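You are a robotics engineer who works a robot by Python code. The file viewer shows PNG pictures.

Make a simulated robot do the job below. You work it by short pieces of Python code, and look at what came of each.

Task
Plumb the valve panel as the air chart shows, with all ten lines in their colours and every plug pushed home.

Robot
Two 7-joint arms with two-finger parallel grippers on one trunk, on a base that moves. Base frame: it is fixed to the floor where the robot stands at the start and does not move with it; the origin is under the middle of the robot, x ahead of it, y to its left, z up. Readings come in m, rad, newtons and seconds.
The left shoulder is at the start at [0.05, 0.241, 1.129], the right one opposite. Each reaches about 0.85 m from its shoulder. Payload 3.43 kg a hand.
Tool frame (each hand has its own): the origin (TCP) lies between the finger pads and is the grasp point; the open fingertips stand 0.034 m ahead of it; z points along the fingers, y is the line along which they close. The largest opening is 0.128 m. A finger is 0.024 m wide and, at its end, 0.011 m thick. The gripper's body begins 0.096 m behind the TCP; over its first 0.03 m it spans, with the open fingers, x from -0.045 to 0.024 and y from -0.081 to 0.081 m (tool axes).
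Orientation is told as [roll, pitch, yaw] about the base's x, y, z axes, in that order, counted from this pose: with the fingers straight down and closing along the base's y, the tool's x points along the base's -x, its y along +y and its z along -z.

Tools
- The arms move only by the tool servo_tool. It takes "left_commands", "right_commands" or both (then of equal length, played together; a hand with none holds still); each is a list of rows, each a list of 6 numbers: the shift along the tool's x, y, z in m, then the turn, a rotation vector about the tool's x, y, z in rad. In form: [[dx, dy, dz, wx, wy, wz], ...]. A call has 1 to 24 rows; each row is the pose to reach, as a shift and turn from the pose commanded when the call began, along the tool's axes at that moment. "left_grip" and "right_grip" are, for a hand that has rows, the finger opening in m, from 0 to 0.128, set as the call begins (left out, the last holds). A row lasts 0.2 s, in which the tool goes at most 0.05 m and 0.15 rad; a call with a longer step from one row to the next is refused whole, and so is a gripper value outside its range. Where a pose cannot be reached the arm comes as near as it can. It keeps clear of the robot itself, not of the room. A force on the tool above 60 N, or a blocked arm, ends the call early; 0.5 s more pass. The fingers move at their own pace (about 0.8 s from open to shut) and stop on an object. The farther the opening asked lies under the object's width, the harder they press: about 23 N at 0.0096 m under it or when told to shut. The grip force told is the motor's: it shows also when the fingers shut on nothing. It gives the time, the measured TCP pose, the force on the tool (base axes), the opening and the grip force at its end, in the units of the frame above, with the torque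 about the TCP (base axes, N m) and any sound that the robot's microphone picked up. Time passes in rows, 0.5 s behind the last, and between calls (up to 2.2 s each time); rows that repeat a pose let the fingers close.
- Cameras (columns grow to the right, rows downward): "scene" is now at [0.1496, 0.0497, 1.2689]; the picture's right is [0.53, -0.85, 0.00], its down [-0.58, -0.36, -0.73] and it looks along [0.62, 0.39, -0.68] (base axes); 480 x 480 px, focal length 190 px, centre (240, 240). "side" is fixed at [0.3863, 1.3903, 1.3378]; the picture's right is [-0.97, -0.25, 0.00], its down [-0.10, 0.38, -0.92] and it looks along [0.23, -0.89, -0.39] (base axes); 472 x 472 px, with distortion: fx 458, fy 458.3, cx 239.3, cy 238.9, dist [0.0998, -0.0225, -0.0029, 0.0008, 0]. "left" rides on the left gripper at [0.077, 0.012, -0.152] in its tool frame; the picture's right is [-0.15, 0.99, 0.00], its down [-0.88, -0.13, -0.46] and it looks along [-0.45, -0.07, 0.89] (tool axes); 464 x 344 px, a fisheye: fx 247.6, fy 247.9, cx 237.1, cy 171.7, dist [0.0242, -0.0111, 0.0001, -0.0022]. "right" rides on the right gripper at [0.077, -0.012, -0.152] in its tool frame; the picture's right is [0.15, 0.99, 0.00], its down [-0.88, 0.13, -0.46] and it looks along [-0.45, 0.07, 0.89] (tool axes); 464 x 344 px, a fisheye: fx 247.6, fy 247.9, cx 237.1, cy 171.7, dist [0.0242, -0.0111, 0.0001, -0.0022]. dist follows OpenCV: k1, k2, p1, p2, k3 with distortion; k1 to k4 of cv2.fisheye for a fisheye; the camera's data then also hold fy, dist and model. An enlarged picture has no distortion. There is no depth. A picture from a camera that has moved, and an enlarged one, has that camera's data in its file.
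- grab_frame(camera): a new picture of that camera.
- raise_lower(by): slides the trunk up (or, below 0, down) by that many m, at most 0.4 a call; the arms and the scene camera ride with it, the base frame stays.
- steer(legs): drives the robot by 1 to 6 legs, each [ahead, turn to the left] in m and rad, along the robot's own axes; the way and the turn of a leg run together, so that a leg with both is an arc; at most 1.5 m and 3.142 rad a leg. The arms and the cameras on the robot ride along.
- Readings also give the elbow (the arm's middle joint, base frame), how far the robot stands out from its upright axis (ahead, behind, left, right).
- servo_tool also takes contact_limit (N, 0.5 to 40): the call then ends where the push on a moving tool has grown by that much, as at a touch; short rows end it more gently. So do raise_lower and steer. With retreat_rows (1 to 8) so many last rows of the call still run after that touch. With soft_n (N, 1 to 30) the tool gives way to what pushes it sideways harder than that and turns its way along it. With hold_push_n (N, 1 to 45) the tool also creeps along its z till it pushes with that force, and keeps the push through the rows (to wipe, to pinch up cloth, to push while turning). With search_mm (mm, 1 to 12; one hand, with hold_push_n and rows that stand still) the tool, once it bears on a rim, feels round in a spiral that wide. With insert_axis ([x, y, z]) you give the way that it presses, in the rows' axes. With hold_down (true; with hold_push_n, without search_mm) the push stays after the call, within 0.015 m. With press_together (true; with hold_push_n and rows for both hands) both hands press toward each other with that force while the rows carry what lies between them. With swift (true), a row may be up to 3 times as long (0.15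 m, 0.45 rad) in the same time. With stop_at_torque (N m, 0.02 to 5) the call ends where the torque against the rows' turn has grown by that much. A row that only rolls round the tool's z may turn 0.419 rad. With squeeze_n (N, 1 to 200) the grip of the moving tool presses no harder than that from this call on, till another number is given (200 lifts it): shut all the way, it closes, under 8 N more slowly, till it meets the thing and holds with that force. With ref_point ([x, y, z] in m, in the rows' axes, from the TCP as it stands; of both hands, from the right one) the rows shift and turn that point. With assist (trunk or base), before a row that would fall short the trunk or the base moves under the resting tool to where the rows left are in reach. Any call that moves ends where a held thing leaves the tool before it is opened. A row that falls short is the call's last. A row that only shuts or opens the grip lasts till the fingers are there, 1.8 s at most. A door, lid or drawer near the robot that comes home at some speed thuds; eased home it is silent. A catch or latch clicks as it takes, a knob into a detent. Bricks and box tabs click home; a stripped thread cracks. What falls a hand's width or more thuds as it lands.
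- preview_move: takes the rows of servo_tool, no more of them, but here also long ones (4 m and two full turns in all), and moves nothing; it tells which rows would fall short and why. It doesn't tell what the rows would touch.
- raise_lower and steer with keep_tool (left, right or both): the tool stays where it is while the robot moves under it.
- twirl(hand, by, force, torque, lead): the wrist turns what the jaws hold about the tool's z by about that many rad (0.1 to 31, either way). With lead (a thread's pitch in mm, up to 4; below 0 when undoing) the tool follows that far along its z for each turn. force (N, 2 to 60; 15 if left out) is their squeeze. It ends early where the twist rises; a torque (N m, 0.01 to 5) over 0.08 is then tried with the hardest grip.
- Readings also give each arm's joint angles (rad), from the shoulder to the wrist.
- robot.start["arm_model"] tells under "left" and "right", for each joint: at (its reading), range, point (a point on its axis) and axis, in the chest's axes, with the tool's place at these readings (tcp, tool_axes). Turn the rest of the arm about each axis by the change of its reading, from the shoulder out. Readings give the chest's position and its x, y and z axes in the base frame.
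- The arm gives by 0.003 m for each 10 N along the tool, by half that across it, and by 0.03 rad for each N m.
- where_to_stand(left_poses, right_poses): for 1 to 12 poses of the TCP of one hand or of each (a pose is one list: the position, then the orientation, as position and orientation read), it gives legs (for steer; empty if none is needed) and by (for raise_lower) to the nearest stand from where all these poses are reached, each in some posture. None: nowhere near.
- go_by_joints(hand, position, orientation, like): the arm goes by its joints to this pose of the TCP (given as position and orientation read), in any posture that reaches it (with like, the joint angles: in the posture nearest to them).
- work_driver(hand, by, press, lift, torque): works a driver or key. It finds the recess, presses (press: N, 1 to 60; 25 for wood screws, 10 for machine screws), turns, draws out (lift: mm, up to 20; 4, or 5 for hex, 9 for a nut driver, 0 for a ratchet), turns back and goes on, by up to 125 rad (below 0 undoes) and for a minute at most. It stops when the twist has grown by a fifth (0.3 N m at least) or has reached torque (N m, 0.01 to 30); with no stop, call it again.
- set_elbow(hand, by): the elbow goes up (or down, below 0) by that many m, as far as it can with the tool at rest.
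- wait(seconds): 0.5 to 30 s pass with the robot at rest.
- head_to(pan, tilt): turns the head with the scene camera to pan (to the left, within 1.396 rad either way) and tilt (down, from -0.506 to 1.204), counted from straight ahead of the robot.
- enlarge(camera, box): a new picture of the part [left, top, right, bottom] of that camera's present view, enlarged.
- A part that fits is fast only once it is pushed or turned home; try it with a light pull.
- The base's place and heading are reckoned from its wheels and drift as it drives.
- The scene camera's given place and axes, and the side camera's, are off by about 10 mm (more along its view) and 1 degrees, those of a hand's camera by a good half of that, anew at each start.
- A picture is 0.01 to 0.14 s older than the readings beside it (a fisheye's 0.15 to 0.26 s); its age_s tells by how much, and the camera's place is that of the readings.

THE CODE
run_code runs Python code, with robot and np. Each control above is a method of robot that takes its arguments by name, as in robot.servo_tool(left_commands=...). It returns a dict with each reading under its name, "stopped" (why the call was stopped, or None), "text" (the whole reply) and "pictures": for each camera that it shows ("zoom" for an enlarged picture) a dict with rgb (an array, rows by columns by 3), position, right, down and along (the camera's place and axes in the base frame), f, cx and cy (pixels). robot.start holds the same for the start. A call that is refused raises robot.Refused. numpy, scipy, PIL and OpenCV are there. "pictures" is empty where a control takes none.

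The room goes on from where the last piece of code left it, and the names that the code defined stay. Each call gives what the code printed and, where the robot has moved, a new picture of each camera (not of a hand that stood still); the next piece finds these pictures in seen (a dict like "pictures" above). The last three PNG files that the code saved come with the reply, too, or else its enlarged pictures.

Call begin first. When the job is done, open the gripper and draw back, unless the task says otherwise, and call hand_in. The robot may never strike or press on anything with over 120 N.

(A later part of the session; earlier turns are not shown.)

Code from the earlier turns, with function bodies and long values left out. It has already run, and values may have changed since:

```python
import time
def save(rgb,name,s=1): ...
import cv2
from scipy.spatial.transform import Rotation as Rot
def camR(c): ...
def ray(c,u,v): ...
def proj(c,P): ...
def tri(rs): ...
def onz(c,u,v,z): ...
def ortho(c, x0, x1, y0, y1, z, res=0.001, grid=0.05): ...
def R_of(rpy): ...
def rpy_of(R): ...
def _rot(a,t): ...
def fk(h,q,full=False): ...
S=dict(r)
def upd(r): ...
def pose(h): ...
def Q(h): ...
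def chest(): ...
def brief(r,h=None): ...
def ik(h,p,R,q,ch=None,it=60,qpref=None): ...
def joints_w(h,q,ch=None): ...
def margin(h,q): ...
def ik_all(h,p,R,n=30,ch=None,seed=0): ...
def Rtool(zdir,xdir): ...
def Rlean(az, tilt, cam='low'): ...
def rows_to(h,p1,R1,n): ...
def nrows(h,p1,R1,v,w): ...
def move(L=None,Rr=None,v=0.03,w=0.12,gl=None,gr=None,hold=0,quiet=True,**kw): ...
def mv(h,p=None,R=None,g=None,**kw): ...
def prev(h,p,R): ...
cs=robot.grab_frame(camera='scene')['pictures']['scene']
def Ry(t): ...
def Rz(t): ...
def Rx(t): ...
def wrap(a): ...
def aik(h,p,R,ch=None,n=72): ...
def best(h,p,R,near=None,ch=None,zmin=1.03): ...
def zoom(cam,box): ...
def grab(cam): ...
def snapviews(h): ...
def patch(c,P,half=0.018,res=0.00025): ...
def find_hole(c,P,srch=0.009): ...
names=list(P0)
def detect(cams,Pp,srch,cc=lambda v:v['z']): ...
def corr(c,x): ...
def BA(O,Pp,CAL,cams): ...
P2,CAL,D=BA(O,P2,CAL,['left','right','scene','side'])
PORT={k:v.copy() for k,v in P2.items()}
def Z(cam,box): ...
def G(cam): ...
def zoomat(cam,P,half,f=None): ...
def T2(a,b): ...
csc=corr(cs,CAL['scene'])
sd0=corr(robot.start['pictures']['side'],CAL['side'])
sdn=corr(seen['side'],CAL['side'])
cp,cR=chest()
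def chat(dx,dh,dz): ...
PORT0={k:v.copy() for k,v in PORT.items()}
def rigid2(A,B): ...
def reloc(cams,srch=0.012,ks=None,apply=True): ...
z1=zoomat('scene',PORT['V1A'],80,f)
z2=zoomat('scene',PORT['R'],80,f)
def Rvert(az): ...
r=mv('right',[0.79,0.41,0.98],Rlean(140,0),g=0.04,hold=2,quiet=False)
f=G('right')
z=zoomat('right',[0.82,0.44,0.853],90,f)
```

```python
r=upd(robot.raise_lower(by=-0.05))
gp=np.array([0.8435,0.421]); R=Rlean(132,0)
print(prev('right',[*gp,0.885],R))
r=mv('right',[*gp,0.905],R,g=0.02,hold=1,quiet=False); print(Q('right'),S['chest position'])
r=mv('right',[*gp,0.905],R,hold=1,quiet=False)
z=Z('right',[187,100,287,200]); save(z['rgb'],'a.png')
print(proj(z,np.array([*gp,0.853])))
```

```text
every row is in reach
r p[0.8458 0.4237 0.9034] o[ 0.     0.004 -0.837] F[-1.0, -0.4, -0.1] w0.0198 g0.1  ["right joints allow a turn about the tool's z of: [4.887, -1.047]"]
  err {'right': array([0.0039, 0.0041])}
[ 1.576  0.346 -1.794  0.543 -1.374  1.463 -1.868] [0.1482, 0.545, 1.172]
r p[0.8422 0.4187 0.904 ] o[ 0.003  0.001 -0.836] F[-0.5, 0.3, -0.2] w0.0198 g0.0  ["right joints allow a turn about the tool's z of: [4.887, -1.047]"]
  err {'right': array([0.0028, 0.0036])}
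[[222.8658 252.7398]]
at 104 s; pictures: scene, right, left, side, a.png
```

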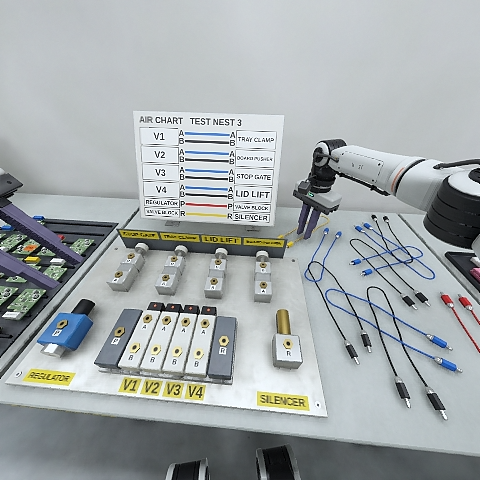

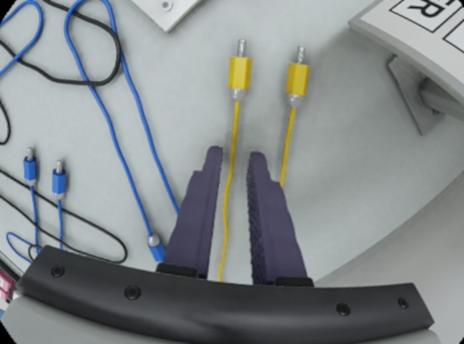

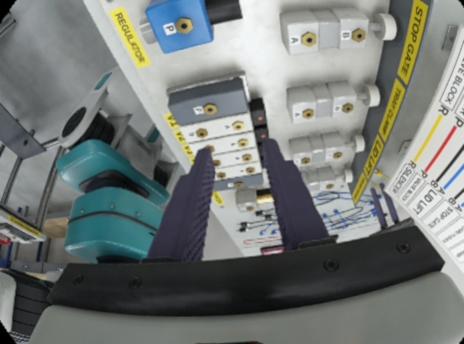

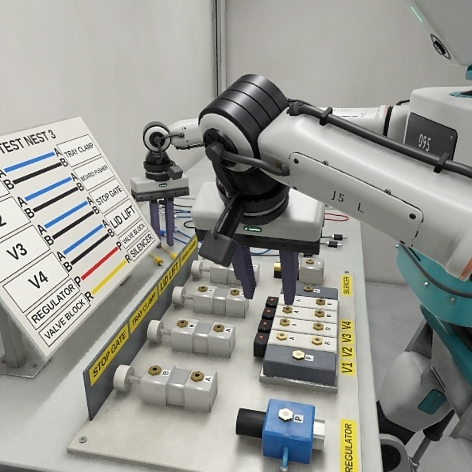

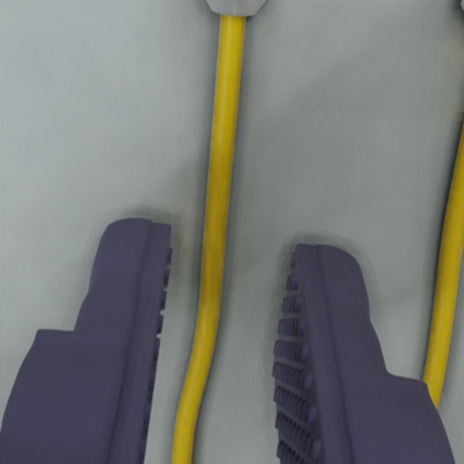

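```python
CMD={}
def meas(h): return np.array(S[h+'_position']),R_of(S[h+'_orientation'])
def sync(hs=('left','right'),w=0.6):
    if w: upd(robot.wait(seconds=w))
    for h in hs: CMD[h]=meas(h)
def pose(h): return CMD[h]
def move(L=None,Rr=None,v=0.03,w=0.12,gl=None,gr=None,hold=0,quiet=True,**kw):
    T={}
    for h,t in (('left',L),('right',Rr)):
        if t is not None:
            p0,R0_=pose(h); T[h]=(p0 if t[0] is None else np.array(t[0],float),R0_ if t[1] is None else t[1])
    while True:
        n=max(nrows(h,*T[h],v,w) for h in T); a=dict(kw)
        last=n+hold<=24; new={}
        for h in T:
            rows=rows_to(h,*T[h],n)
            rows=rows+[rows[-1]]*hold if last else rows[:min(24,n-1)]
            a[h+'_commands']=rows; p0,R0_=pose(h)
            new[h]=(p0+R0_@np.array(rows[-1][:3]),R0_@Rot.from_rotvec(rows[-1][3:]).as_matrix())
        if gl is not None: a['left_grip']=gl
        if gr is not None: a['right_grip']=gr
        r=upd(robot.servo_tool(**a))
        short='out of reach' in r['text']
        if r['stopped'] or short or 'hold_push_n' in kw or 'soft_n' in kw:
            for h in T: CMD[h]=meas(h)
            break
        CMD.update(new)
        if last: break
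    errs={h:np.r_[meas(h)[0]-T[h][0],np.linalg.norm(Rot.from_matrix(meas(h)[1].T@T[h][1]).as_rotvec())] for h in T}
    r['err']=max(max(np.linalg.norm(e[:3]),e[3]*0.1) for e in errs.values()); r['short']=short
    if not quiet or r['stopped'] or short or r['err']>0.006:
        brief(r,list(T)[0] if len(T)==1 else None); print('  err',{h:np.round(e,4) for h,e in errs.items()})
    return r
def brief(r,h=None):
    o=[]
    for k in ([h] if h else ['left','right']):
        o.append('%s p%s F%s w%.4f g%.1f'%(k[0],np.array(r[k+'_position']),r[k+'_wrist_force'],r[k+'_gripper_width'],r[k+'_grip_force']))
    known=set(robot.start.keys())
    ex=[l for l in r['text'].split('\n') if l.split(':')[0] not in known and 'joints allow a turn' not in l and not (h and l.startswith({'left':'right_mean','right':'left_mean'}[h]))]
    print(' | '.join(o),'STOP:%s'%r['stopped'] if r['stopped'] else '',ex if ex else '')
sync(); print(CMD['right'][0])
r=mv('right',[*gp,0.878],R,v=0.003,contact_limit=4,quiet=False)
r=upd(robot.wait(seconds=0.6)); brief(r,'right')
z=Z('right',[187,100,287,200]); save(z['rgb'],'a.png')
```

```text
[0.8424 0.419  0.9042]
r p[0.8434 0.4194 0.8946] F[0.0, -0.3, 1.1] w0.0198 g0.0 STOP:stopped in row 7 (right hand): the force on the tool changed by as much as was asked; the commanded pose now lies on the row's line, as far along as the tool got ["stopped in row 7 (right hand): the force on the tool changed by as much as was asked; the commanded pose now lies on the row's line, as far along as the tool got"]
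  err {'right': array([-0.0001, -0.0016,  0.0166,  0.0036])}
r p[0.8434 0.4192 0.8945] F[-0.4, 1.9, 2.6] w0.0203 g0.6  ['right_mean force: [-0.04, 0.77, 1.25]']
at 107 s; pictures: scene, right, side, a.png
```

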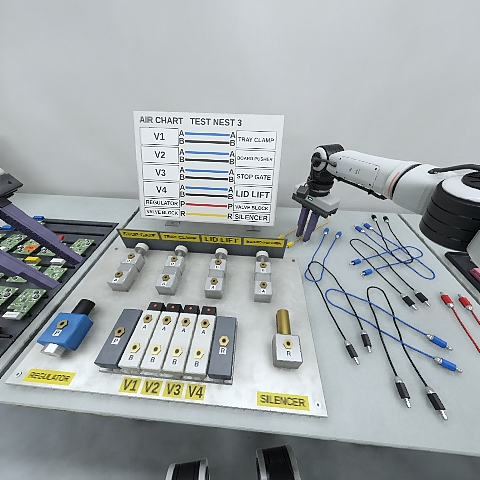

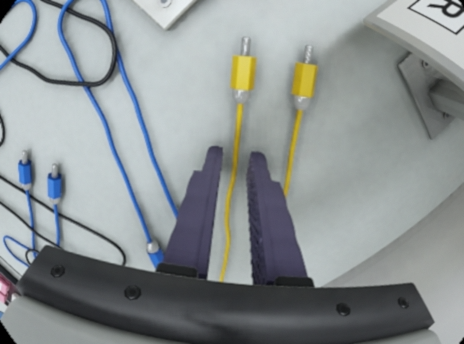

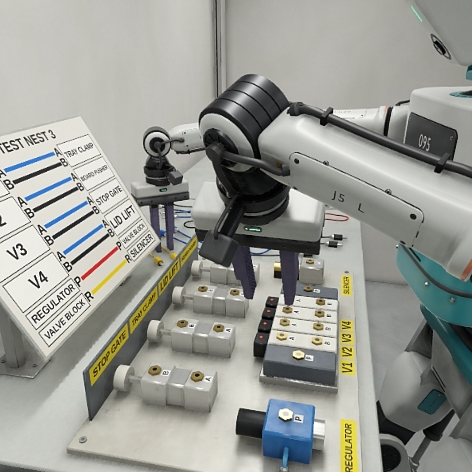

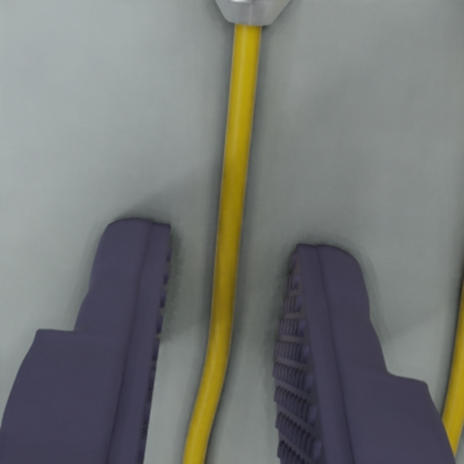

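```python
p,_=pose('right')
for d in (0.001,0.002,0.003):
    r=mv('right',p-[0,0,d],R,hold=3,quiet=False)
    if r['right_wrist_force'][2]>8: break
z=Z('right',[187,100,287,200]); save(z['rgb'],'a.png')
pm,Rm=meas('right')
for s in (-1,1): print(proj(z,pm+Rm@np.array([0.012,s*0.01,0.034])))
```

```text
r p[0.8434 0.419  0.8945] F[-1.0, 2.3, 2.1] w0.0204 g0.5  ['right_mean force: [-0.67, 2.01, 1.95]']
  err {'right': array([ 0.    , -0.0004,  0.0009,  0.0031])}
r p[0.8428 0.419  0.8949] F[2.0, 2.0, 3.8] w0.0191 g0.0  ['right_mean force: [2.07, 0.94, 4.14]']
  err {'right': array([-0.0006, -0.0004,  0.0023,  0.0045])}
r p[0.843  0.4191 0.8948] F[1.0, 1.0, 4.8] w0.0196 g0.0  ['right_mean force: [0.34, 1.39, 5.37]']
  err {'right': array([-0.0004, -0.0003,  0.0032,  0.0026])}
[[175.8015 224.1225]]
[[293.2505 241.427 ]]
at 110 s; pictures: scene, side, a.png
```

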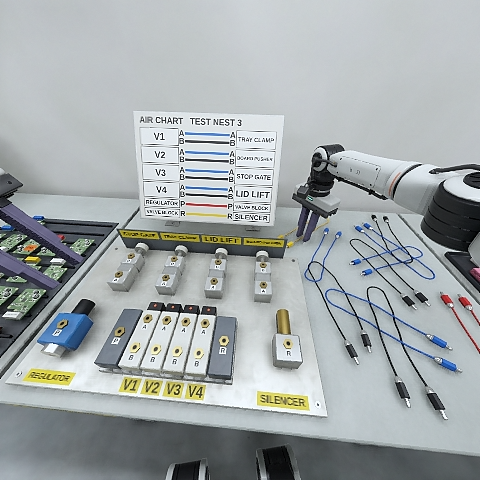

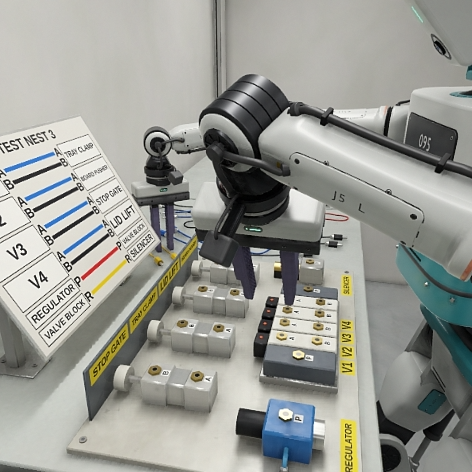

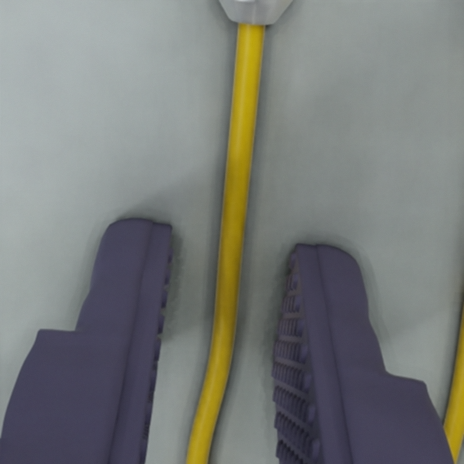

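```python
ZT=0.8606
r=mv('right',[p[0],p[1],0.8952],R,hold=1,quiet=False)
r=mv('right',g=0.0,hold=5,quiet=False)
r=mv('right',[p[0]-0.02,p[1]-0.01,0.96],R,v=0.015,quiet=False)
z=Z('right',[157,40,317,200]); save(z['rgb'],'a.png')
```

```text
r p[0.8429 0.4188 0.8948] F[0.1, 0.3, 0.2] w0.0201 g0.5  
  err {'right': array([-0.0005, -0.0006, -0.0004,  0.0031])}
r p[0.8428 0.4196 0.895 ] F[0.1, 0.1, 0.7] w0.0035 g23.1  ['right_mean force: [-0.01, 0.01, 0.45]']
  err {'right': array([-0.0006,  0.0002, -0.0002,  0.0051])}
r p[0.8211 0.4089 0.9579] F[0.5, 0.3, -0.7] w0.0035 g23.0  
  err {'right': array([-0.0023, -0.0005, -0.0021,  0.0051])}
at 114 s; pictures: scene, right, side, a.png
```

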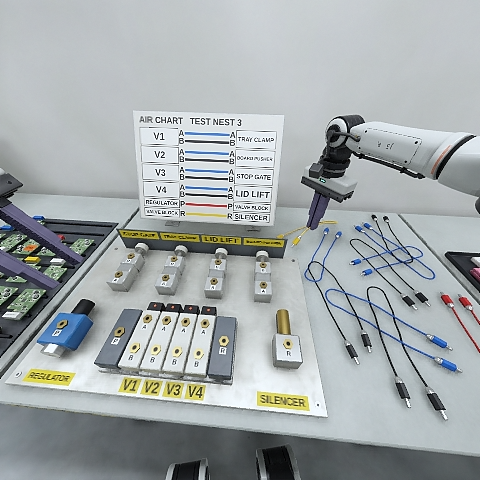

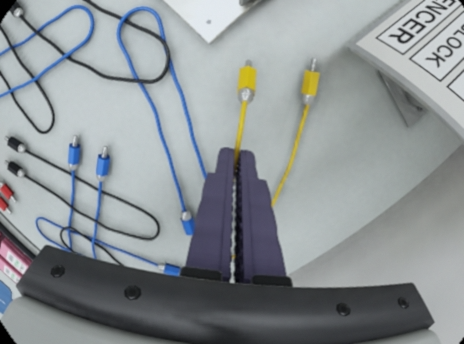

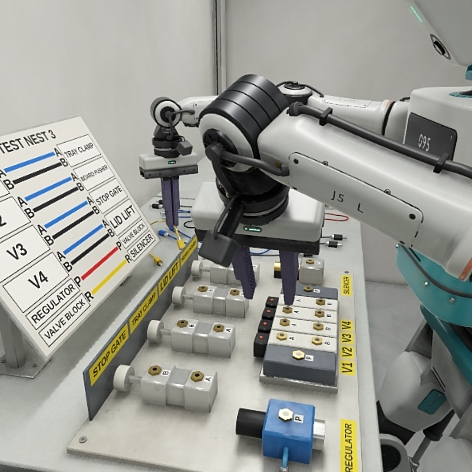

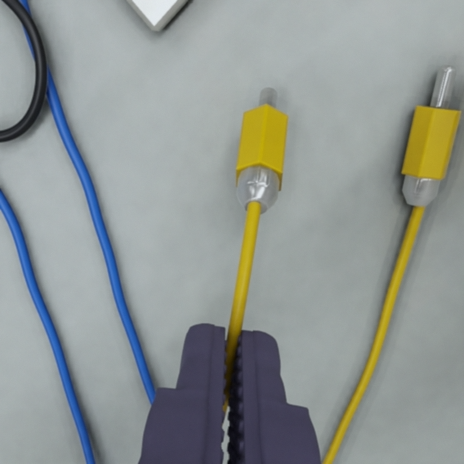

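```python
r=mv('right',[0.76,0.38,1.12],R,v=0.015,quiet=False)
r=upd(robot.raise_lower(by=0.05)); sync(); brief(r); print(S['chest position'],Q('right'))
def branches(h,p,R,zmin=1.03):
    qs,E=aik(h,np.array(p),R); cp,cR=chest(); s=1 if h=='left' else -1
    ok=(E[:,2]>zmin)&(s*((E-cp)@cR[:,1])>0.2)&(qs[:,0]>0.0)&(qs[:,2]<0.5)
    out=[]
    for sg in (1,-1):
        o=ok&(np.sign(qs[:,5])==sg)
        out.append((round(margin(h,qs[o][0]),2),np.round(qs[o][0],1).tolist(),round(E[o][0][2],2)) if o.any() else None)
    return out
for p in ((0.62,0.45,1.38),(0.55,0.5,1.2),(0.55,0.7,1.2)):
    for az in (180,210,240,270):
        print(p,az,branches('right',p,Rlean(az,80)))
```

```text
r p[0.7576 0.3799 1.1197] F[0.0, -0.2, 0.0] w0.0035 g23.4  
  err {'right': array([-0.0024, -0.0001, -0.0003,  0.0054])}
l p[0.4791 0.8967 1.1209] F[0.1, 0.4, 0.8] w0.0400 g0.2 | r p[0.7579 0.3791 1.1695] F[0.7, 0.4, 0.2] w0.0035 g22.6  
[0.1484, 0.5443, 1.2189] [ 2.019  0.679 -1.744  1.133 -1.306  1.819 -1.597]
(0.62, 0.45, 1.38) 180 [(0.16, [2.7, 0.8, -1.8, 2.4, -2.0, 1.7, -1.5], np.float64(1.43)), (0.16, [2.5, 0.8, -1.6, 2.4, 1.1, -1.8, 1.6], np.float64(1.4))]
(0.62, 0.45, 1.38) 210 [(0.12, [1.5, 1.0, -0.4, 2.4, -2.0, 1.6, -2.3], np.float64(1.22)), (0.12, [2.2, 1.3, -1.3, 2.4, 1.2, -1.2, 1.1], np.float64(1.29))]
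(0.62, 0.45, 1.38) 240 [(0.37, [0.4, 2.2, 0.0, 2.1, 0.1, 0.4, 2.2], np.float64(1.39)), (0.37, [1.1, 1.1, -0.1, 2.1, 1.7, -1.1, 0.2], np.float64(1.18))]
(0.62, 0.45, 1.38) 270 [(0.71, [2.1, 1.3, -1.6, 1.7, -0.3, 1.1, 2.3], np.float64(1.27)), (0.63, [1.2, 0.9, -0.2, 1.7, 2.2, -1.4, -0.4], np.float64(1.17))]
(0.55, 0.5, 1.2) 180 [None, None]
(0.55, 0.5, 1.2) 210 [None, None]
(0.55, 0.5, 1.2) 240 [None, None]
(0.55, 0.5, 1.2) 270 [(0.26, [0.8, 1.5, -0.7, 2.3, -0.4, 0.7, 2.0], np.float64(1.21)), (0.26, [0.3, 1.1, 0.1, 2.3, 2.2, -1.0, -0.6], np.float64(1.08))]
(0.55, 0.7, 1.2) 180 [None, None]
(0.55, 0.7, 1.2) 210 [(0.18, [2.5, -0.0, -2.0, 2.3, -2.4, 1.4, -0.7], np.float64(1.46)), (0.18, [2.6, -0.1, -2.1, 2.3, 0.8, -1.4, 2.5], np.float64(1.47))]
(0.55, 0.7, 1.2) 240 [(0.08, [1.0, 0.5, -0.9, 2.4, -2.7, 1.2, -2.3], np.float64(1.07)), (0.08, [2.2, 0.5, -2.1, 2.4, 0.1, -0.9, 2.0], np.float64(1.37))]
(0.55, 0.7, 1.2) 270 [(0.37, [1.9, 0.8, -1.9, 2.1, -0.3, 0.0, 2.0], np.float64(1.28)), (0.37, [1.3, 0.8, -1.2, 2.1, 1.6, -0.4, -0.0], np.float64(1.17))]
at 120 s; pictures: scene, right, left, side
```

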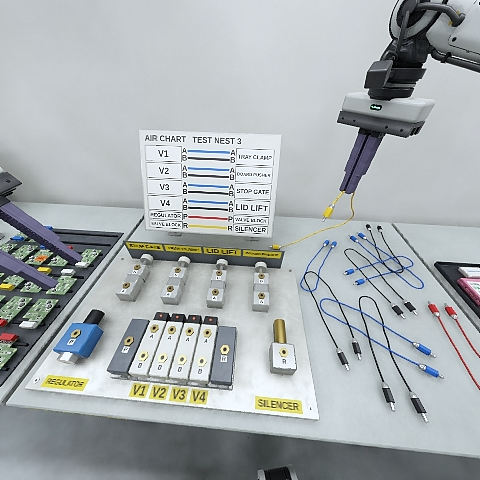

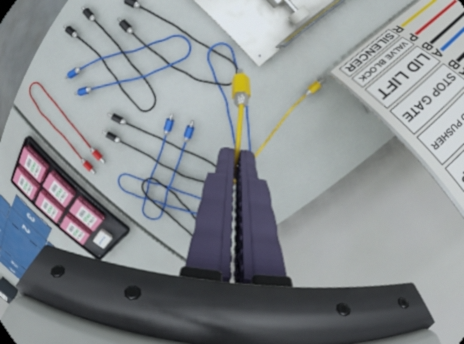

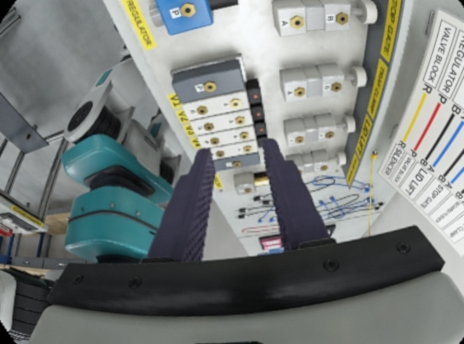

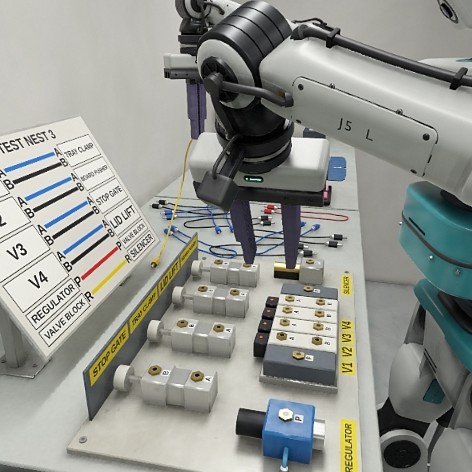

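```python
print(prev('right',[0.72,0.36,1.42],Rlean(165,45)))
r=mv('right',[0.72,0.36,1.42],Rlean(165,45),v=0.015,quiet=False); print(Q('right'))
r=upd(robot.head_to(pan=-0.35,tilt=0.4))
r=upd(robot.wait(seconds=2))
```

```text
every row is in reach
r p[0.7199 0.3604 1.4196] F[0.1, 0.3, -1.4] w0.0035 g23.1  
  err {'right': array([-0.0001,  0.0004, -0.0004,  0.0088])}
[ 2.592  0.698 -1.808  1.468 -1.607  1.794 -2.042]
at 127 s; pictures: scene, right, side
```

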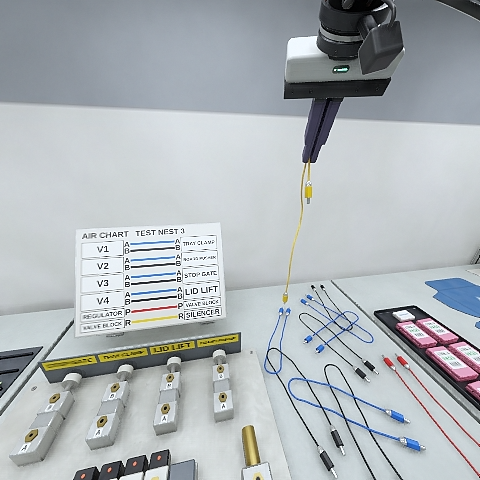

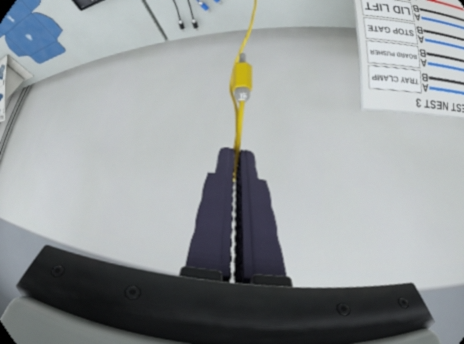

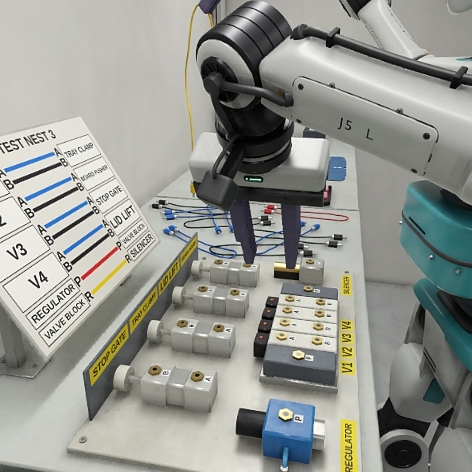

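```python
ims=[]
for i in range(4):
    ims.append(Z('scene',[255,265,315,325])['rgb']); upd(robot.wait(seconds=0.55))
save(np.hstack(ims),'a.png',0.6)
for p in ((0.62,0.45,1.42),(0.55,0.45,1.42),(0.55,0.42,1.25),(0.55,0.5,1.18),(0.55,0.7,1.2)):
    for az,tl in ((225,45),(245,45),(265,45),(245,60)):
        print(p,az,tl,branches('right',p,Rlean(az,tl)))
```

```text
(0.62, 0.45, 1.42) 225 45 [(0.3, [2.3, 0.9, -1.2, 1.7, -1.3, 1.7, -2.7], np.float64(1.37)), (0.45, [2.5, 0.9, -1.5, 1.7, 2.0, -1.5, 0.4], np.float64(1.39))]
(0.62, 0.45, 1.42) 245 45 [(0.08, [2.9, 0.9, -2.1, 1.5, -0.6, 1.4, 2.9], np.float64(1.42)), (0.48, [2.5, 1.0, -1.5, 1.5, 2.2, -1.5, -0.0], np.float64(1.38))]
(0.62, 0.45, 1.42) 265 45 [(0.38, [2.5, 0.9, -1.8, 1.3, -0.6, 1.6, 2.6], np.float64(1.39)), (0.39, [2.4, 0.9, -1.6, 1.3, 2.5, -1.6, -0.5], np.float64(1.38))]
(0.62, 0.45, 1.42) 245 60 [(0.29, [0.1, 2.3, 0.4, 1.7, -0.2, 0.9, 2.6], np.float64(1.43)), (0.7, [2.2, 1.1, -1.3, 1.7, 2.1, -1.3, 0.0], np.float64(1.32))]
(0.55, 0.45, 1.42) 225 45 [(0.35, [2.6, 1.0, -1.5, 1.8, -1.1, 1.6, -2.6], np.float64(1.39)), (0.35, [2.6, 1.0, -1.5, 1.8, 2.1, -1.6, 0.6], np.float64(1.39))]
(0.55, 0.45, 1.42) 245 45 [(0.17, [2.1, 0.9, -0.8, 1.7, -1.1, 1.8, -2.8], np.float64(1.33)), (0.41, [2.4, 1.0, -1.3, 1.7, 2.2, -1.6, 0.2], np.float64(1.36))]
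(0.55, 0.45, 1.42) 265 45 [(0.21, [2.7, 1.0, -1.8, 1.6, -0.6, 1.5, 2.8], np.float64(1.38)), (0.39, [2.4, 1.0, -1.5, 1.6, 2.5, -1.6, -0.3], np.float64(1.36))]
(0.55, 0.45, 1.42) 245 60 [(0.27, [0.4, 2.3, 0.4, 1.9, -0.3, 1.0, 2.7], np.float64(1.42)), (0.59, [2.3, 1.2, -1.2, 1.9, 2.2, -1.3, 0.2], np.float64(1.31))]
(0.55, 0.42, 1.25) 225 45 [(0.13, [1.3, 1.1, -0.3, 2.4, -1.4, 1.7, -2.5], np.float64(1.21)), (0.13, [0.4, 2.0, 0.3, 2.4, 2.1, -1.0, 0.4], np.float64(1.36))]
(0.55, 0.42, 1.25) 245 45 [(0.27, [0.5, 2.2, 0.0, 2.2, -0.5, 0.9, 2.7], np.float64(1.4)), (0.27, [2.4, 1.5, -1.6, 2.2, 2.1, -1.3, 0.1], np.float64(1.26))]
(0.55, 0.42, 1.25) 265 45 [(0.45, [0.2, 2.0, 0.3, 2.1, -0.5, 1.1, 2.4], np.float64(1.36)), (0.45, [2.4, 1.4, -1.7, 2.1, 2.4, -1.3, -0.4], np.float64(1.27))]
(0.55, 0.42, 1.25) 245 60 [(0.15, [0.6, 2.4, -0.4, 2.4, 0.1, 0.6, 2.0], np.float64(1.42)), (0.15, [0.5, 1.2, 0.4, 2.4, 1.9, -1.4, 0.1], np.float64(1.13))]
(0.55, 0.5, 1.18) 225 45 [None, None]
(0.55, 0.5, 1.18) 245 45 [(0.11, [1.5, 1.2, -0.9, 2.4, -1.4, 1.2, -2.8], np.float64(1.23)), (0.11, [2.3, 1.3, -1.8, 2.4, 1.8, -1.0, 0.3], np.float64(1.29))]
(0.55, 0.5, 1.18) 265 45 [(0.24, [2.5, 1.2, -2.1, 2.2, -0.9, 0.9, 2.8], np.float64(1.31)), (0.29, [1.8, 1.3, -1.3, 2.2, 2.1, -1.1, -0.2], np.float64(1.25))]
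(0.55, 0.5, 1.18) 245 60 [None, None]
(0.55, 0.7, 1.2) 225 45 [(0.44, [2.3, 0.4, -1.7, 2.1, -1.7, 1.1, -1.8], np.float64(1.42)), (0.44, [2.3, 0.4, -1.7, 2.1, 1.5, -1.1, 1.4], np.float64(1.42))]
(0.55, 0.7, 1.2) 245 45 [(0.45, [2.0, 0.5, -1.5, 2.1, -1.6, 1.0, -2.3], np.float64(1.35)), (0.45, [2.3, 0.5, -1.8, 2.1, 1.6, -0.8, 0.8], np.float64(1.4))]
(0.55, 0.7, 1.2) 265 45 [(0.25, [2.6, 0.4, -2.2, 1.9, -0.4, 0.4, 2.7], np.float64(1.46)), (0.57, [1.7, 0.5, -1.2, 1.9, 1.7, -1.1, 0.2], np.float64(1.27))]
(0.55, 0.7, 1.2) 245 60 [(0.26, [2.7, 0.4, -2.3, 2.3, -2.5, 0.3, -1.2], np.float64(1.47)), (0.26, [2.6, 0.4, -2.2, 2.3, 0.8, -0.4, 1.7], np.float64(1.46))]
at 129 s; pictures: scene, side, a.png
```

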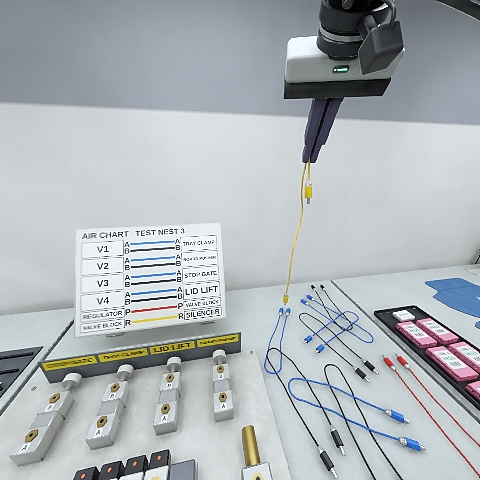

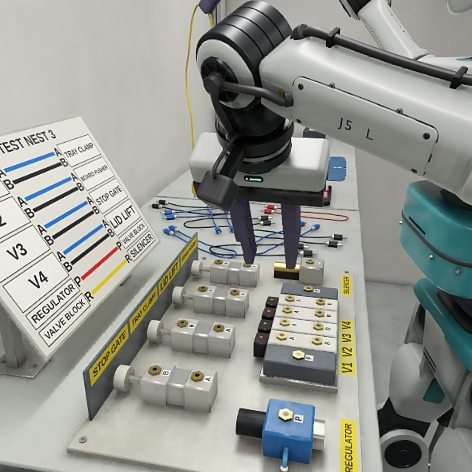

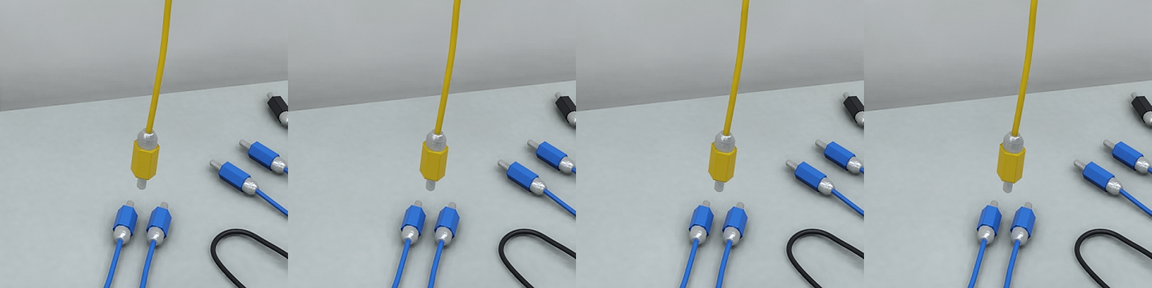

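```python
print(prev('right',[0.57,0.50,1.47],Rlean(215,45)))
r=mv('right',[0.57,0.50,1.47],Rlean(215,45),v=0.01,w=0.06,quiet=False); print(Q('right'))
r=mv('left',[0.55,0.66,1.06],Rlean(90,30),quiet=False); print(Q('left'))
r=upd(robot.head_to(pan=-0.15,tilt=0.65))
r=upd(robot.wait(seconds=2))
```

```text
every row is in reach
r p[0.5698 0.4999 1.4702] F[0.6, -0.9, 0.4] w0.0034 g23.2  
  err {'right': array([-0.0002, -0.0001,  0.0002,  0.0056])}
[ 2.634  0.698 -1.463  1.583 -1.171  1.667 -2.428]
l p[0.5487 0.6605 1.0605] F[0.8, 0.3, 0.1] w0.0400 g0.0  
  err {'left': array([-0.0013,  0.0005,  0.0005,  0.0013])}
[ 1.635  0.59  -1.517  1.78   1.958 -1.227 -0.672]
at 140 s; pictures: scene, right, left, side
```

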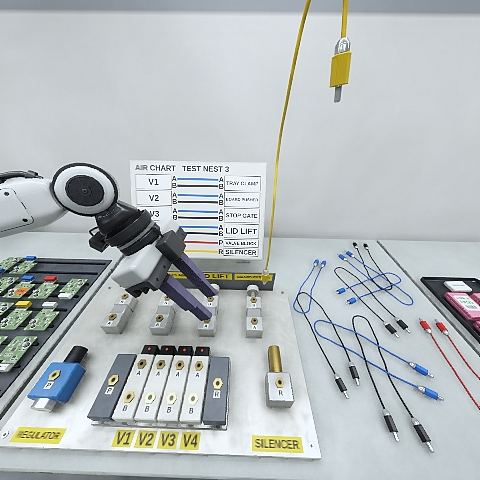

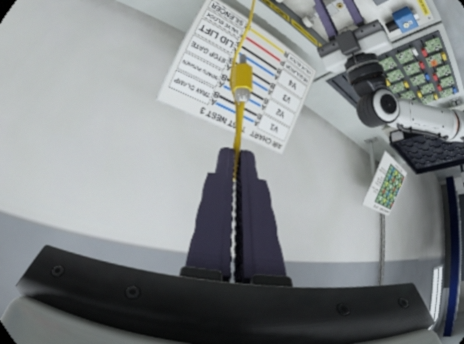

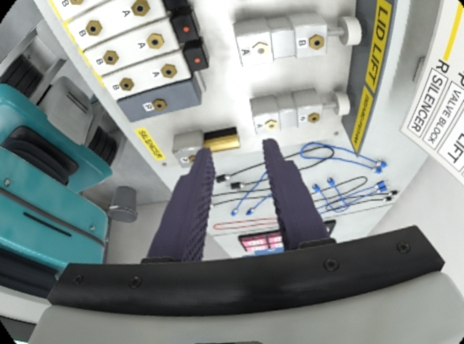

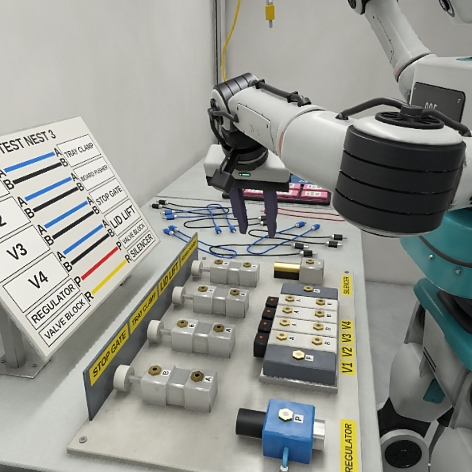

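```python
fs=G('scene'); fd=G('side')
o,d=ray(fs,267,280); o2,d2=ray(fd,222,75); n=np.cross(d2,[0,0,1]); Pg=o+d*((o2-o)@n)/(d@n); print(Pg)
RL=Rlean(90,30)
GP=np.array([0,0,0.030])  # grip point in the tool frame
def tcp_for(P,R): return np.array(P)-R@GP
r=mv('left',tcp_for(Pg+[0,0.05,0.03],RL),RL,g=0.06,hold=3,quiet=False)
fl=G('left'); zl=zoomat('left',Pg,50,fl); zs=zoomat('scene',Pg,40,fs)
save(np.hstack([zl['rgb'],zs['rgb'][:464]]),'a.png')
```

```text
[0.649  0.5255 1.004 ]
l p[0.6483 0.5924 1.0572] F[0.5, -0.4, -0.2] w0.0601 g0.1  ['left_mean force: [0.28, -0.06, -0.4]']
  err {'left': array([-0.0007,  0.0019, -0.0028,  0.002 ])}
at 142 s; pictures: scene, left, side, a.png
```

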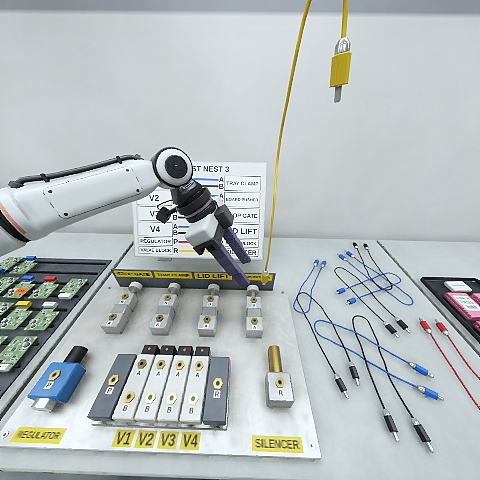

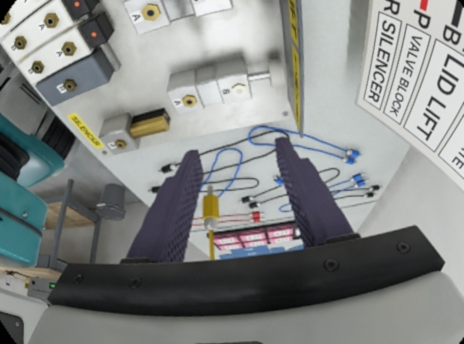

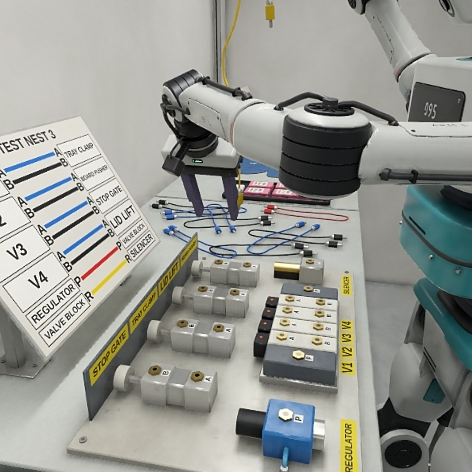

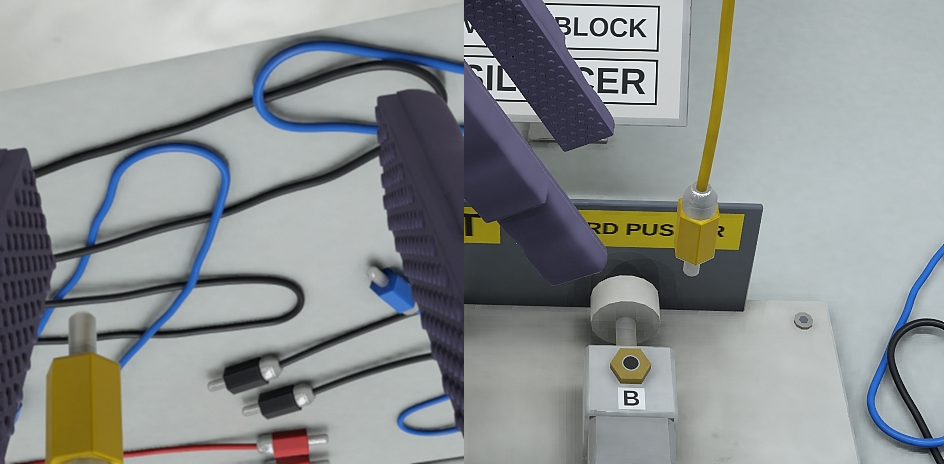

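```python
Pg,e=tri([ray(zl,83,410),ray(zs,696-464,232)]); print(Pg,e)
r=mv('left',tcp_for(Pg+[0,0.035,0.012],RL),RL,g=0.05,hold=3)
def pair(P,hl=42,hs=30,name='a.png'):
    global zl,zs
    zl=zoomat('left',P,hl); zs=zoomat('scene',P,hs)
    im=np.zeros((480,464+480,3),'uint8'); im[:464,:464]=zl['rgb']; im[:,464:]=zs['rgb']
    save(im,name); return im
pair(Pg);
```

```text
[0.6155 0.5357 1.0488] [2.7961049427081215e-05, 2.796104942720354e-05]
at 143 s; pictures: scene, left, side, a.png
```

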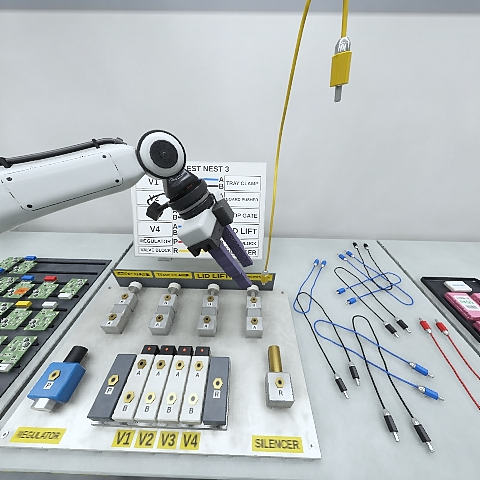

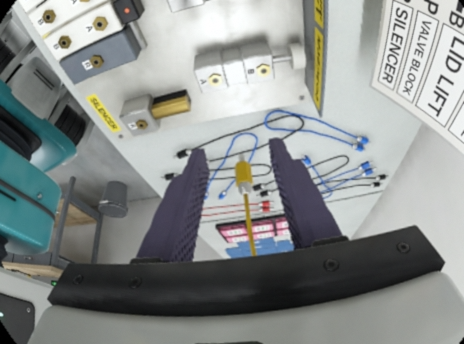

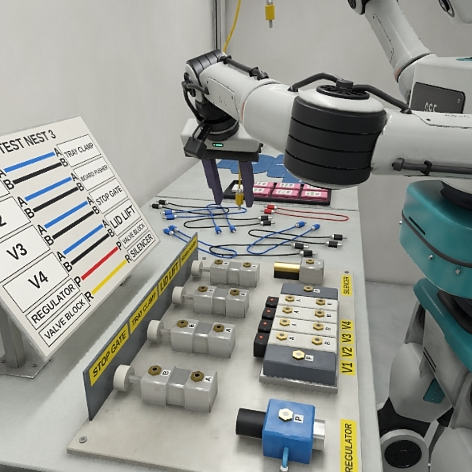

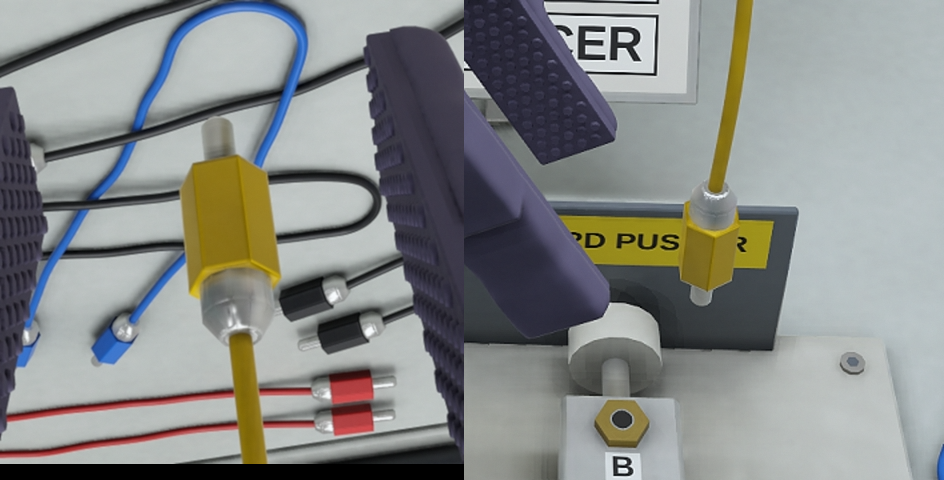

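```python
from scipy.ndimage import map_coordinates,gaussian_filter
from scipy.optimize import minimize
LT,LH,LC=0.023,0.011,0.021   # tip, half hex, collar rear from the hex centre
def frame(a):
    a=a/np.linalg.norm(a); u=np.cross(a,[0,1,0.01]); u/=np.linalg.norm(u); return a,u,np.cross(a,u)
def plug_edges(C,a,roll,cam):
    # a points from the collar to the tip
    a,u,v=frame(a); o=np.array(cam['position']); E=[]
    th=roll+np.arange(7)*np.pi/3; V=0.0081*(np.cos(th)[:,None]*u+np.sin(th)[:,None]*v)
    fv=[((V[i]+V[i+1])/2)@(o-C-(V[i]+V[i+1])/2)>0 for i in range(6)]
    top=a@(o-C+a*LH)<0; bot=a@(o-C-a*LH)>0
    for i in range(6):
        if fv[i] or fv[i-1]: E.append((C+V[i]-a*LH,C+V[i]+a*LH,1.0 if fv[i]!=fv[i-1] else 0.4))
        if fv[i]: E.append((C+V[i]-a*LH,C+V[i+1]-a*LH,0.7)); E.append((C+V[i]+a*LH,C+V[i+1]+a*LH,1.0))
    s=np.cross(a,o-C); s/=np.linalg.norm(s); t=np.cross(s,a)
    tn=abs(a@(o-C))/np.linalg.norm(np.cross(a,o-C))
    for sg in (1,-1):
        l0=min(LH+(0.007*tn if top else 0),LT-0.003)
        E.append((C+a*l0+sg*0.003*s,C+a*(LT-0.001)+sg*0.003*s,1.5))
        E.append((C-a*(LC+0.002)+sg*0.002*s,C-a*(LC+0.014)+sg*0.002*s,0.7))
    sg=1 if top else -1; tt=t*np.sign(t@(o-C))*sg
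    ph=np.linspace(-1,1,5); W=C+a*LT+0.0025*(np.sin(ph)[:,None]*s+np.cos(ph)[:,None]*tt)
    for i in range(4): E.append((W[i],W[i+1],1.5))
    return E
def grads(c,sig):
    im=c['rgb'].astype('float32'); return [(gaussian_filter(im[...,k],sig,order=(0,1))*sig,gaussian_filter(im[...,k],sig,order=(1,0))*sig) for k in range(3)]
def fingermask(c,pts,h='left'):
    # True where a finger of hand h hides the point
    pm,Rm=meas(h); w=S[h+'_gripper_width']; o=(np.array(c['position'])-pm)@Rm; q=(pts-pm)@Rm; d=q-o; hid=np.zeros(len(pts),bool)
    for sg in (1,-1):
        lo=np.array([-0.013,min(sg*(w/2-0.001),sg*(w/2+0.013)),-0.1]); hi=np.array([0.013,max(sg*(w/2-0.001),sg*(w/2+0.013)),0.035])
        t1=(lo-o)/d;t2=(hi-o)/d; a_=np.minimum(t1,t2).max(1); b_=np.maximum(t1,t2).min(1); hid|=(a_<b_)&(a_<1)
    return hid
def edge_score(C,a,roll,cams,Gs,mask=True):
    tot=0
    for c,Gd in zip(cams,Gs):
        E=plug_edges(C,a,roll,c); A=np.array([e[0] for e in E]);B=np.array([e[1] for e in E]); w=np.array([e[2] for e in E])
        ts=np.linspace(0.08,0.92,8); Pw=(A[:,None]+(B-A)[:,None]*ts[None,:,None]).reshape(-1,3)
        uv=proj(c,Pw); d=proj(c,B)-proj(c,A); L=np.linalg.norm(d,axis=1); n=np.repeat(np.c_[-d[:,1],d[:,0]]/L[:,None],8,0)
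        ww=np.repeat(w*L*np.linalg.norm(C-c['position'])/c['f'],8)
        if mask: ww=ww*~fingermask(c,Pw)
        g=np.sqrt(sum((map_coordinates(gx,[uv[:,1]-0.5,uv[:,0]-0.5],order=1)*n[:,0]+map_coordinates(gy,[uv[:,1]-0.5,uv[:,0]-0.5],order=1)*n[:,1])**2 for gx,gy in Gd))
        tot+=(ww*np.sqrt(np.minimum(g,40))).sum()/max(ww.sum(),1e-6)*min(1,ww.sum()/0.3)
    return tot
def init_plug(cams,picks):
    ns=[np.cross(ray(c,*p[0])[1],ray(c,*p[1])[1]) for c,p in zip(cams,picks)]
    T,_=tri([ray(c,*p[0]) for c,p in zip(cams,picks)]); B,_=tri([ray(c,*p[1]) for c,p in zip(cams,picks)])
    a=(T-B)/np.linalg.norm(T-B); return (T-a*LT+B+a*LC)/2,a,np.linalg.norm(T-B)
def refine_plug(cams,C,a,mask=True,sigs=(3,1.5)):
    a0,u,v=frame(a); un=lambda x:(C+x[:3]*1e-3,(a0+(u*x[3]+v*x[4])*0.04)/np.linalg.norm(a0+(u*x[3]+v*x[4])*0.04),x[5]*0.2)
    x=np.zeros(6)
    for sig in sigs:
        Gs=[grads(c,sig) for c in cams]; f=lambda x:-edge_score(*un(x),cams,Gs,mask)
        x[5]=min(np.arange(0,5.2,0.5),key=lambda r_:f(np.r_[x[:5],r_]))
        x=minimize(f,x,method='Nelder-Mead',options=dict(initial_simplex=x+np.vstack([np.zeros(6),np.eye(6)*sig*0.25]),maxfev=350,xatol=0.03,fatol=1e-3)).x
    return un(x)+(-f(x),)
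def overlay(cams,C=None,a=None,roll=0,pts=(),name='a.png',h='left'):
    ims=[]
    for c in cams:
        im=np.ascontiguousarray(c['rgb']).copy()
        ln=lambda A,B,col: cv2.line(im,tuple(int(t) for t in np.round((proj(c,A)[0]-0.5)*16)),tuple(int(t) for t in np.round((proj(c,B)[0]-0.5)*16)),col,1,cv2.LINE_AA,4)
        if C is not None:
            for A,B,_ in plug_edges(C,a,roll,c): ln(A,B,(255,0,255))
        if h:
            pm,Rm=meas(h); w=S[h+'_gripper_width']
            for sg in (1,-1):
                K=[pm+Rm@np.array([x,sg*(w/2+y),0.034]) for x,y in ((0.012,0),(-0.012,0),(-0.012,0.011),(0.012,0.011))]
                for i in range(4): ln(K[i],K[i-1],(0,255,0))
        for P in pts:
            u,v=proj(c,P)[0]
            if abs(u)<1e4 and abs(v)<1e4: cv2.drawMarker(im,(int(u),int(v)),(255,0,0),cv2.MARKER_CROSS,10,1)
        o=np.zeros((480,im.shape[1],3),'uint8'); o[:im.shape[0]]=im; ims.append(o)
    save(np.hstack(ims),name)
C,a,L=init_plug([zl,zs],[((216,124),(240,336)),((701-464,299),(716-464,189))]); print(C,a,L)
t0=time.time(); C,a,roll,sc=refine_plug([zl,zs],C,a); print(C,a,roll,sc,time.time()-t0)
overlay([zl,zs],C,a,roll)
```

```text
[0.6153 0.5363 1.049 ] [-0.0011  0.0048 -1.    ] 0.04402088781121054
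[0.6152 0.5363 1.0496] [ 0.0035  0.0106 -0.9999] 0.9446592527917258 10.084149188943229 1.3621327877044678
at 143 s; pictures: a.png
```

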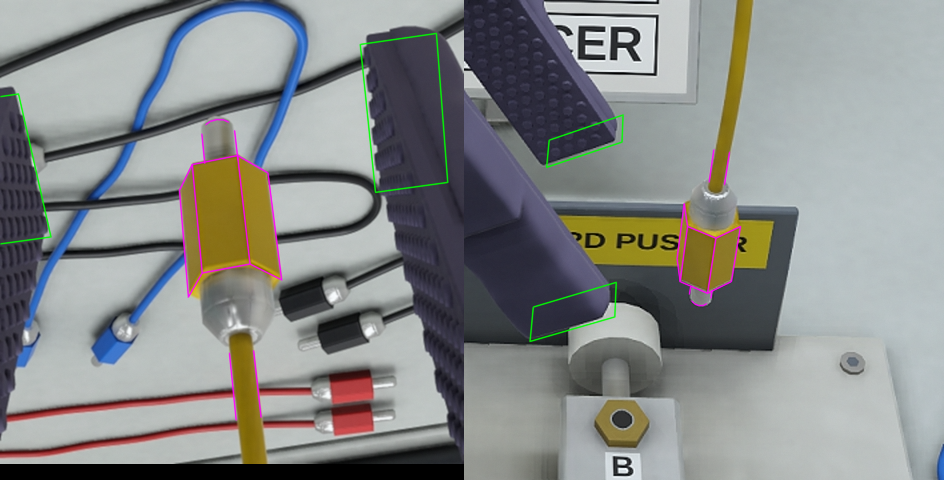

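```python
def flat_az(a,roll,pref):
    a,u,v=frame(a); n=np.cos(roll+np.pi/6)*u+np.sin(roll+np.pi/6)*v
    az=np.degrees(np.arctan2(n[1],n[0]))+90
    return pref+(az-pref+30)%60-30
def align(a):
    ax=np.cross([0,0,-1.],a); s=np.linalg.norm(ax)
    return np.eye(3) if s<1e-9 else _rot(ax/s,np.arctan2(s,-a[2]))
def uaz(az): return np.array([np.cos(np.radians(az)),np.sin(np.radians(az)),0])
az=flat_az(a,roll,90); print(az)
Rg=align(a)@Rlean(az,30)
r=mv('left',tcp_for(C+uaz(az)*0.035,Rg),Rg,g=0.036)
r=mv('left',tcp_for(C,Rg),Rg,v=0.01,hold=2,quiet=False)
pair(C); overlay([zl,zs],C,a,roll,name='a.png')
r=mv('left',g=0.0,hold=5,quiet=False)
pair(C,name='b.png'); overlay([zl,zs],C,a,roll,name='b.png')
```

```text
65.87539868768117
l p[0.6201 0.5501 1.0747] F[-0.4, 0.8, -0.7] w0.0362 g0.0  ['left_mean force: [-0.11, -0.3, 0.08]']
  err {'left': array([-0.0011,  0.0004, -0.0011,  0.002 ])}
l p[0.6202 0.5501 1.0746] F[-0.1, -1.4, 0.3] w0.0128 g23.3  ['left_mean force: [0.06, 0.19, -0.01]']
  err {'left': array([-0.001 ,  0.0004, -0.0012,  0.002 ])}
at 148 s; pictures: scene, left, side, a.png, b.png
```

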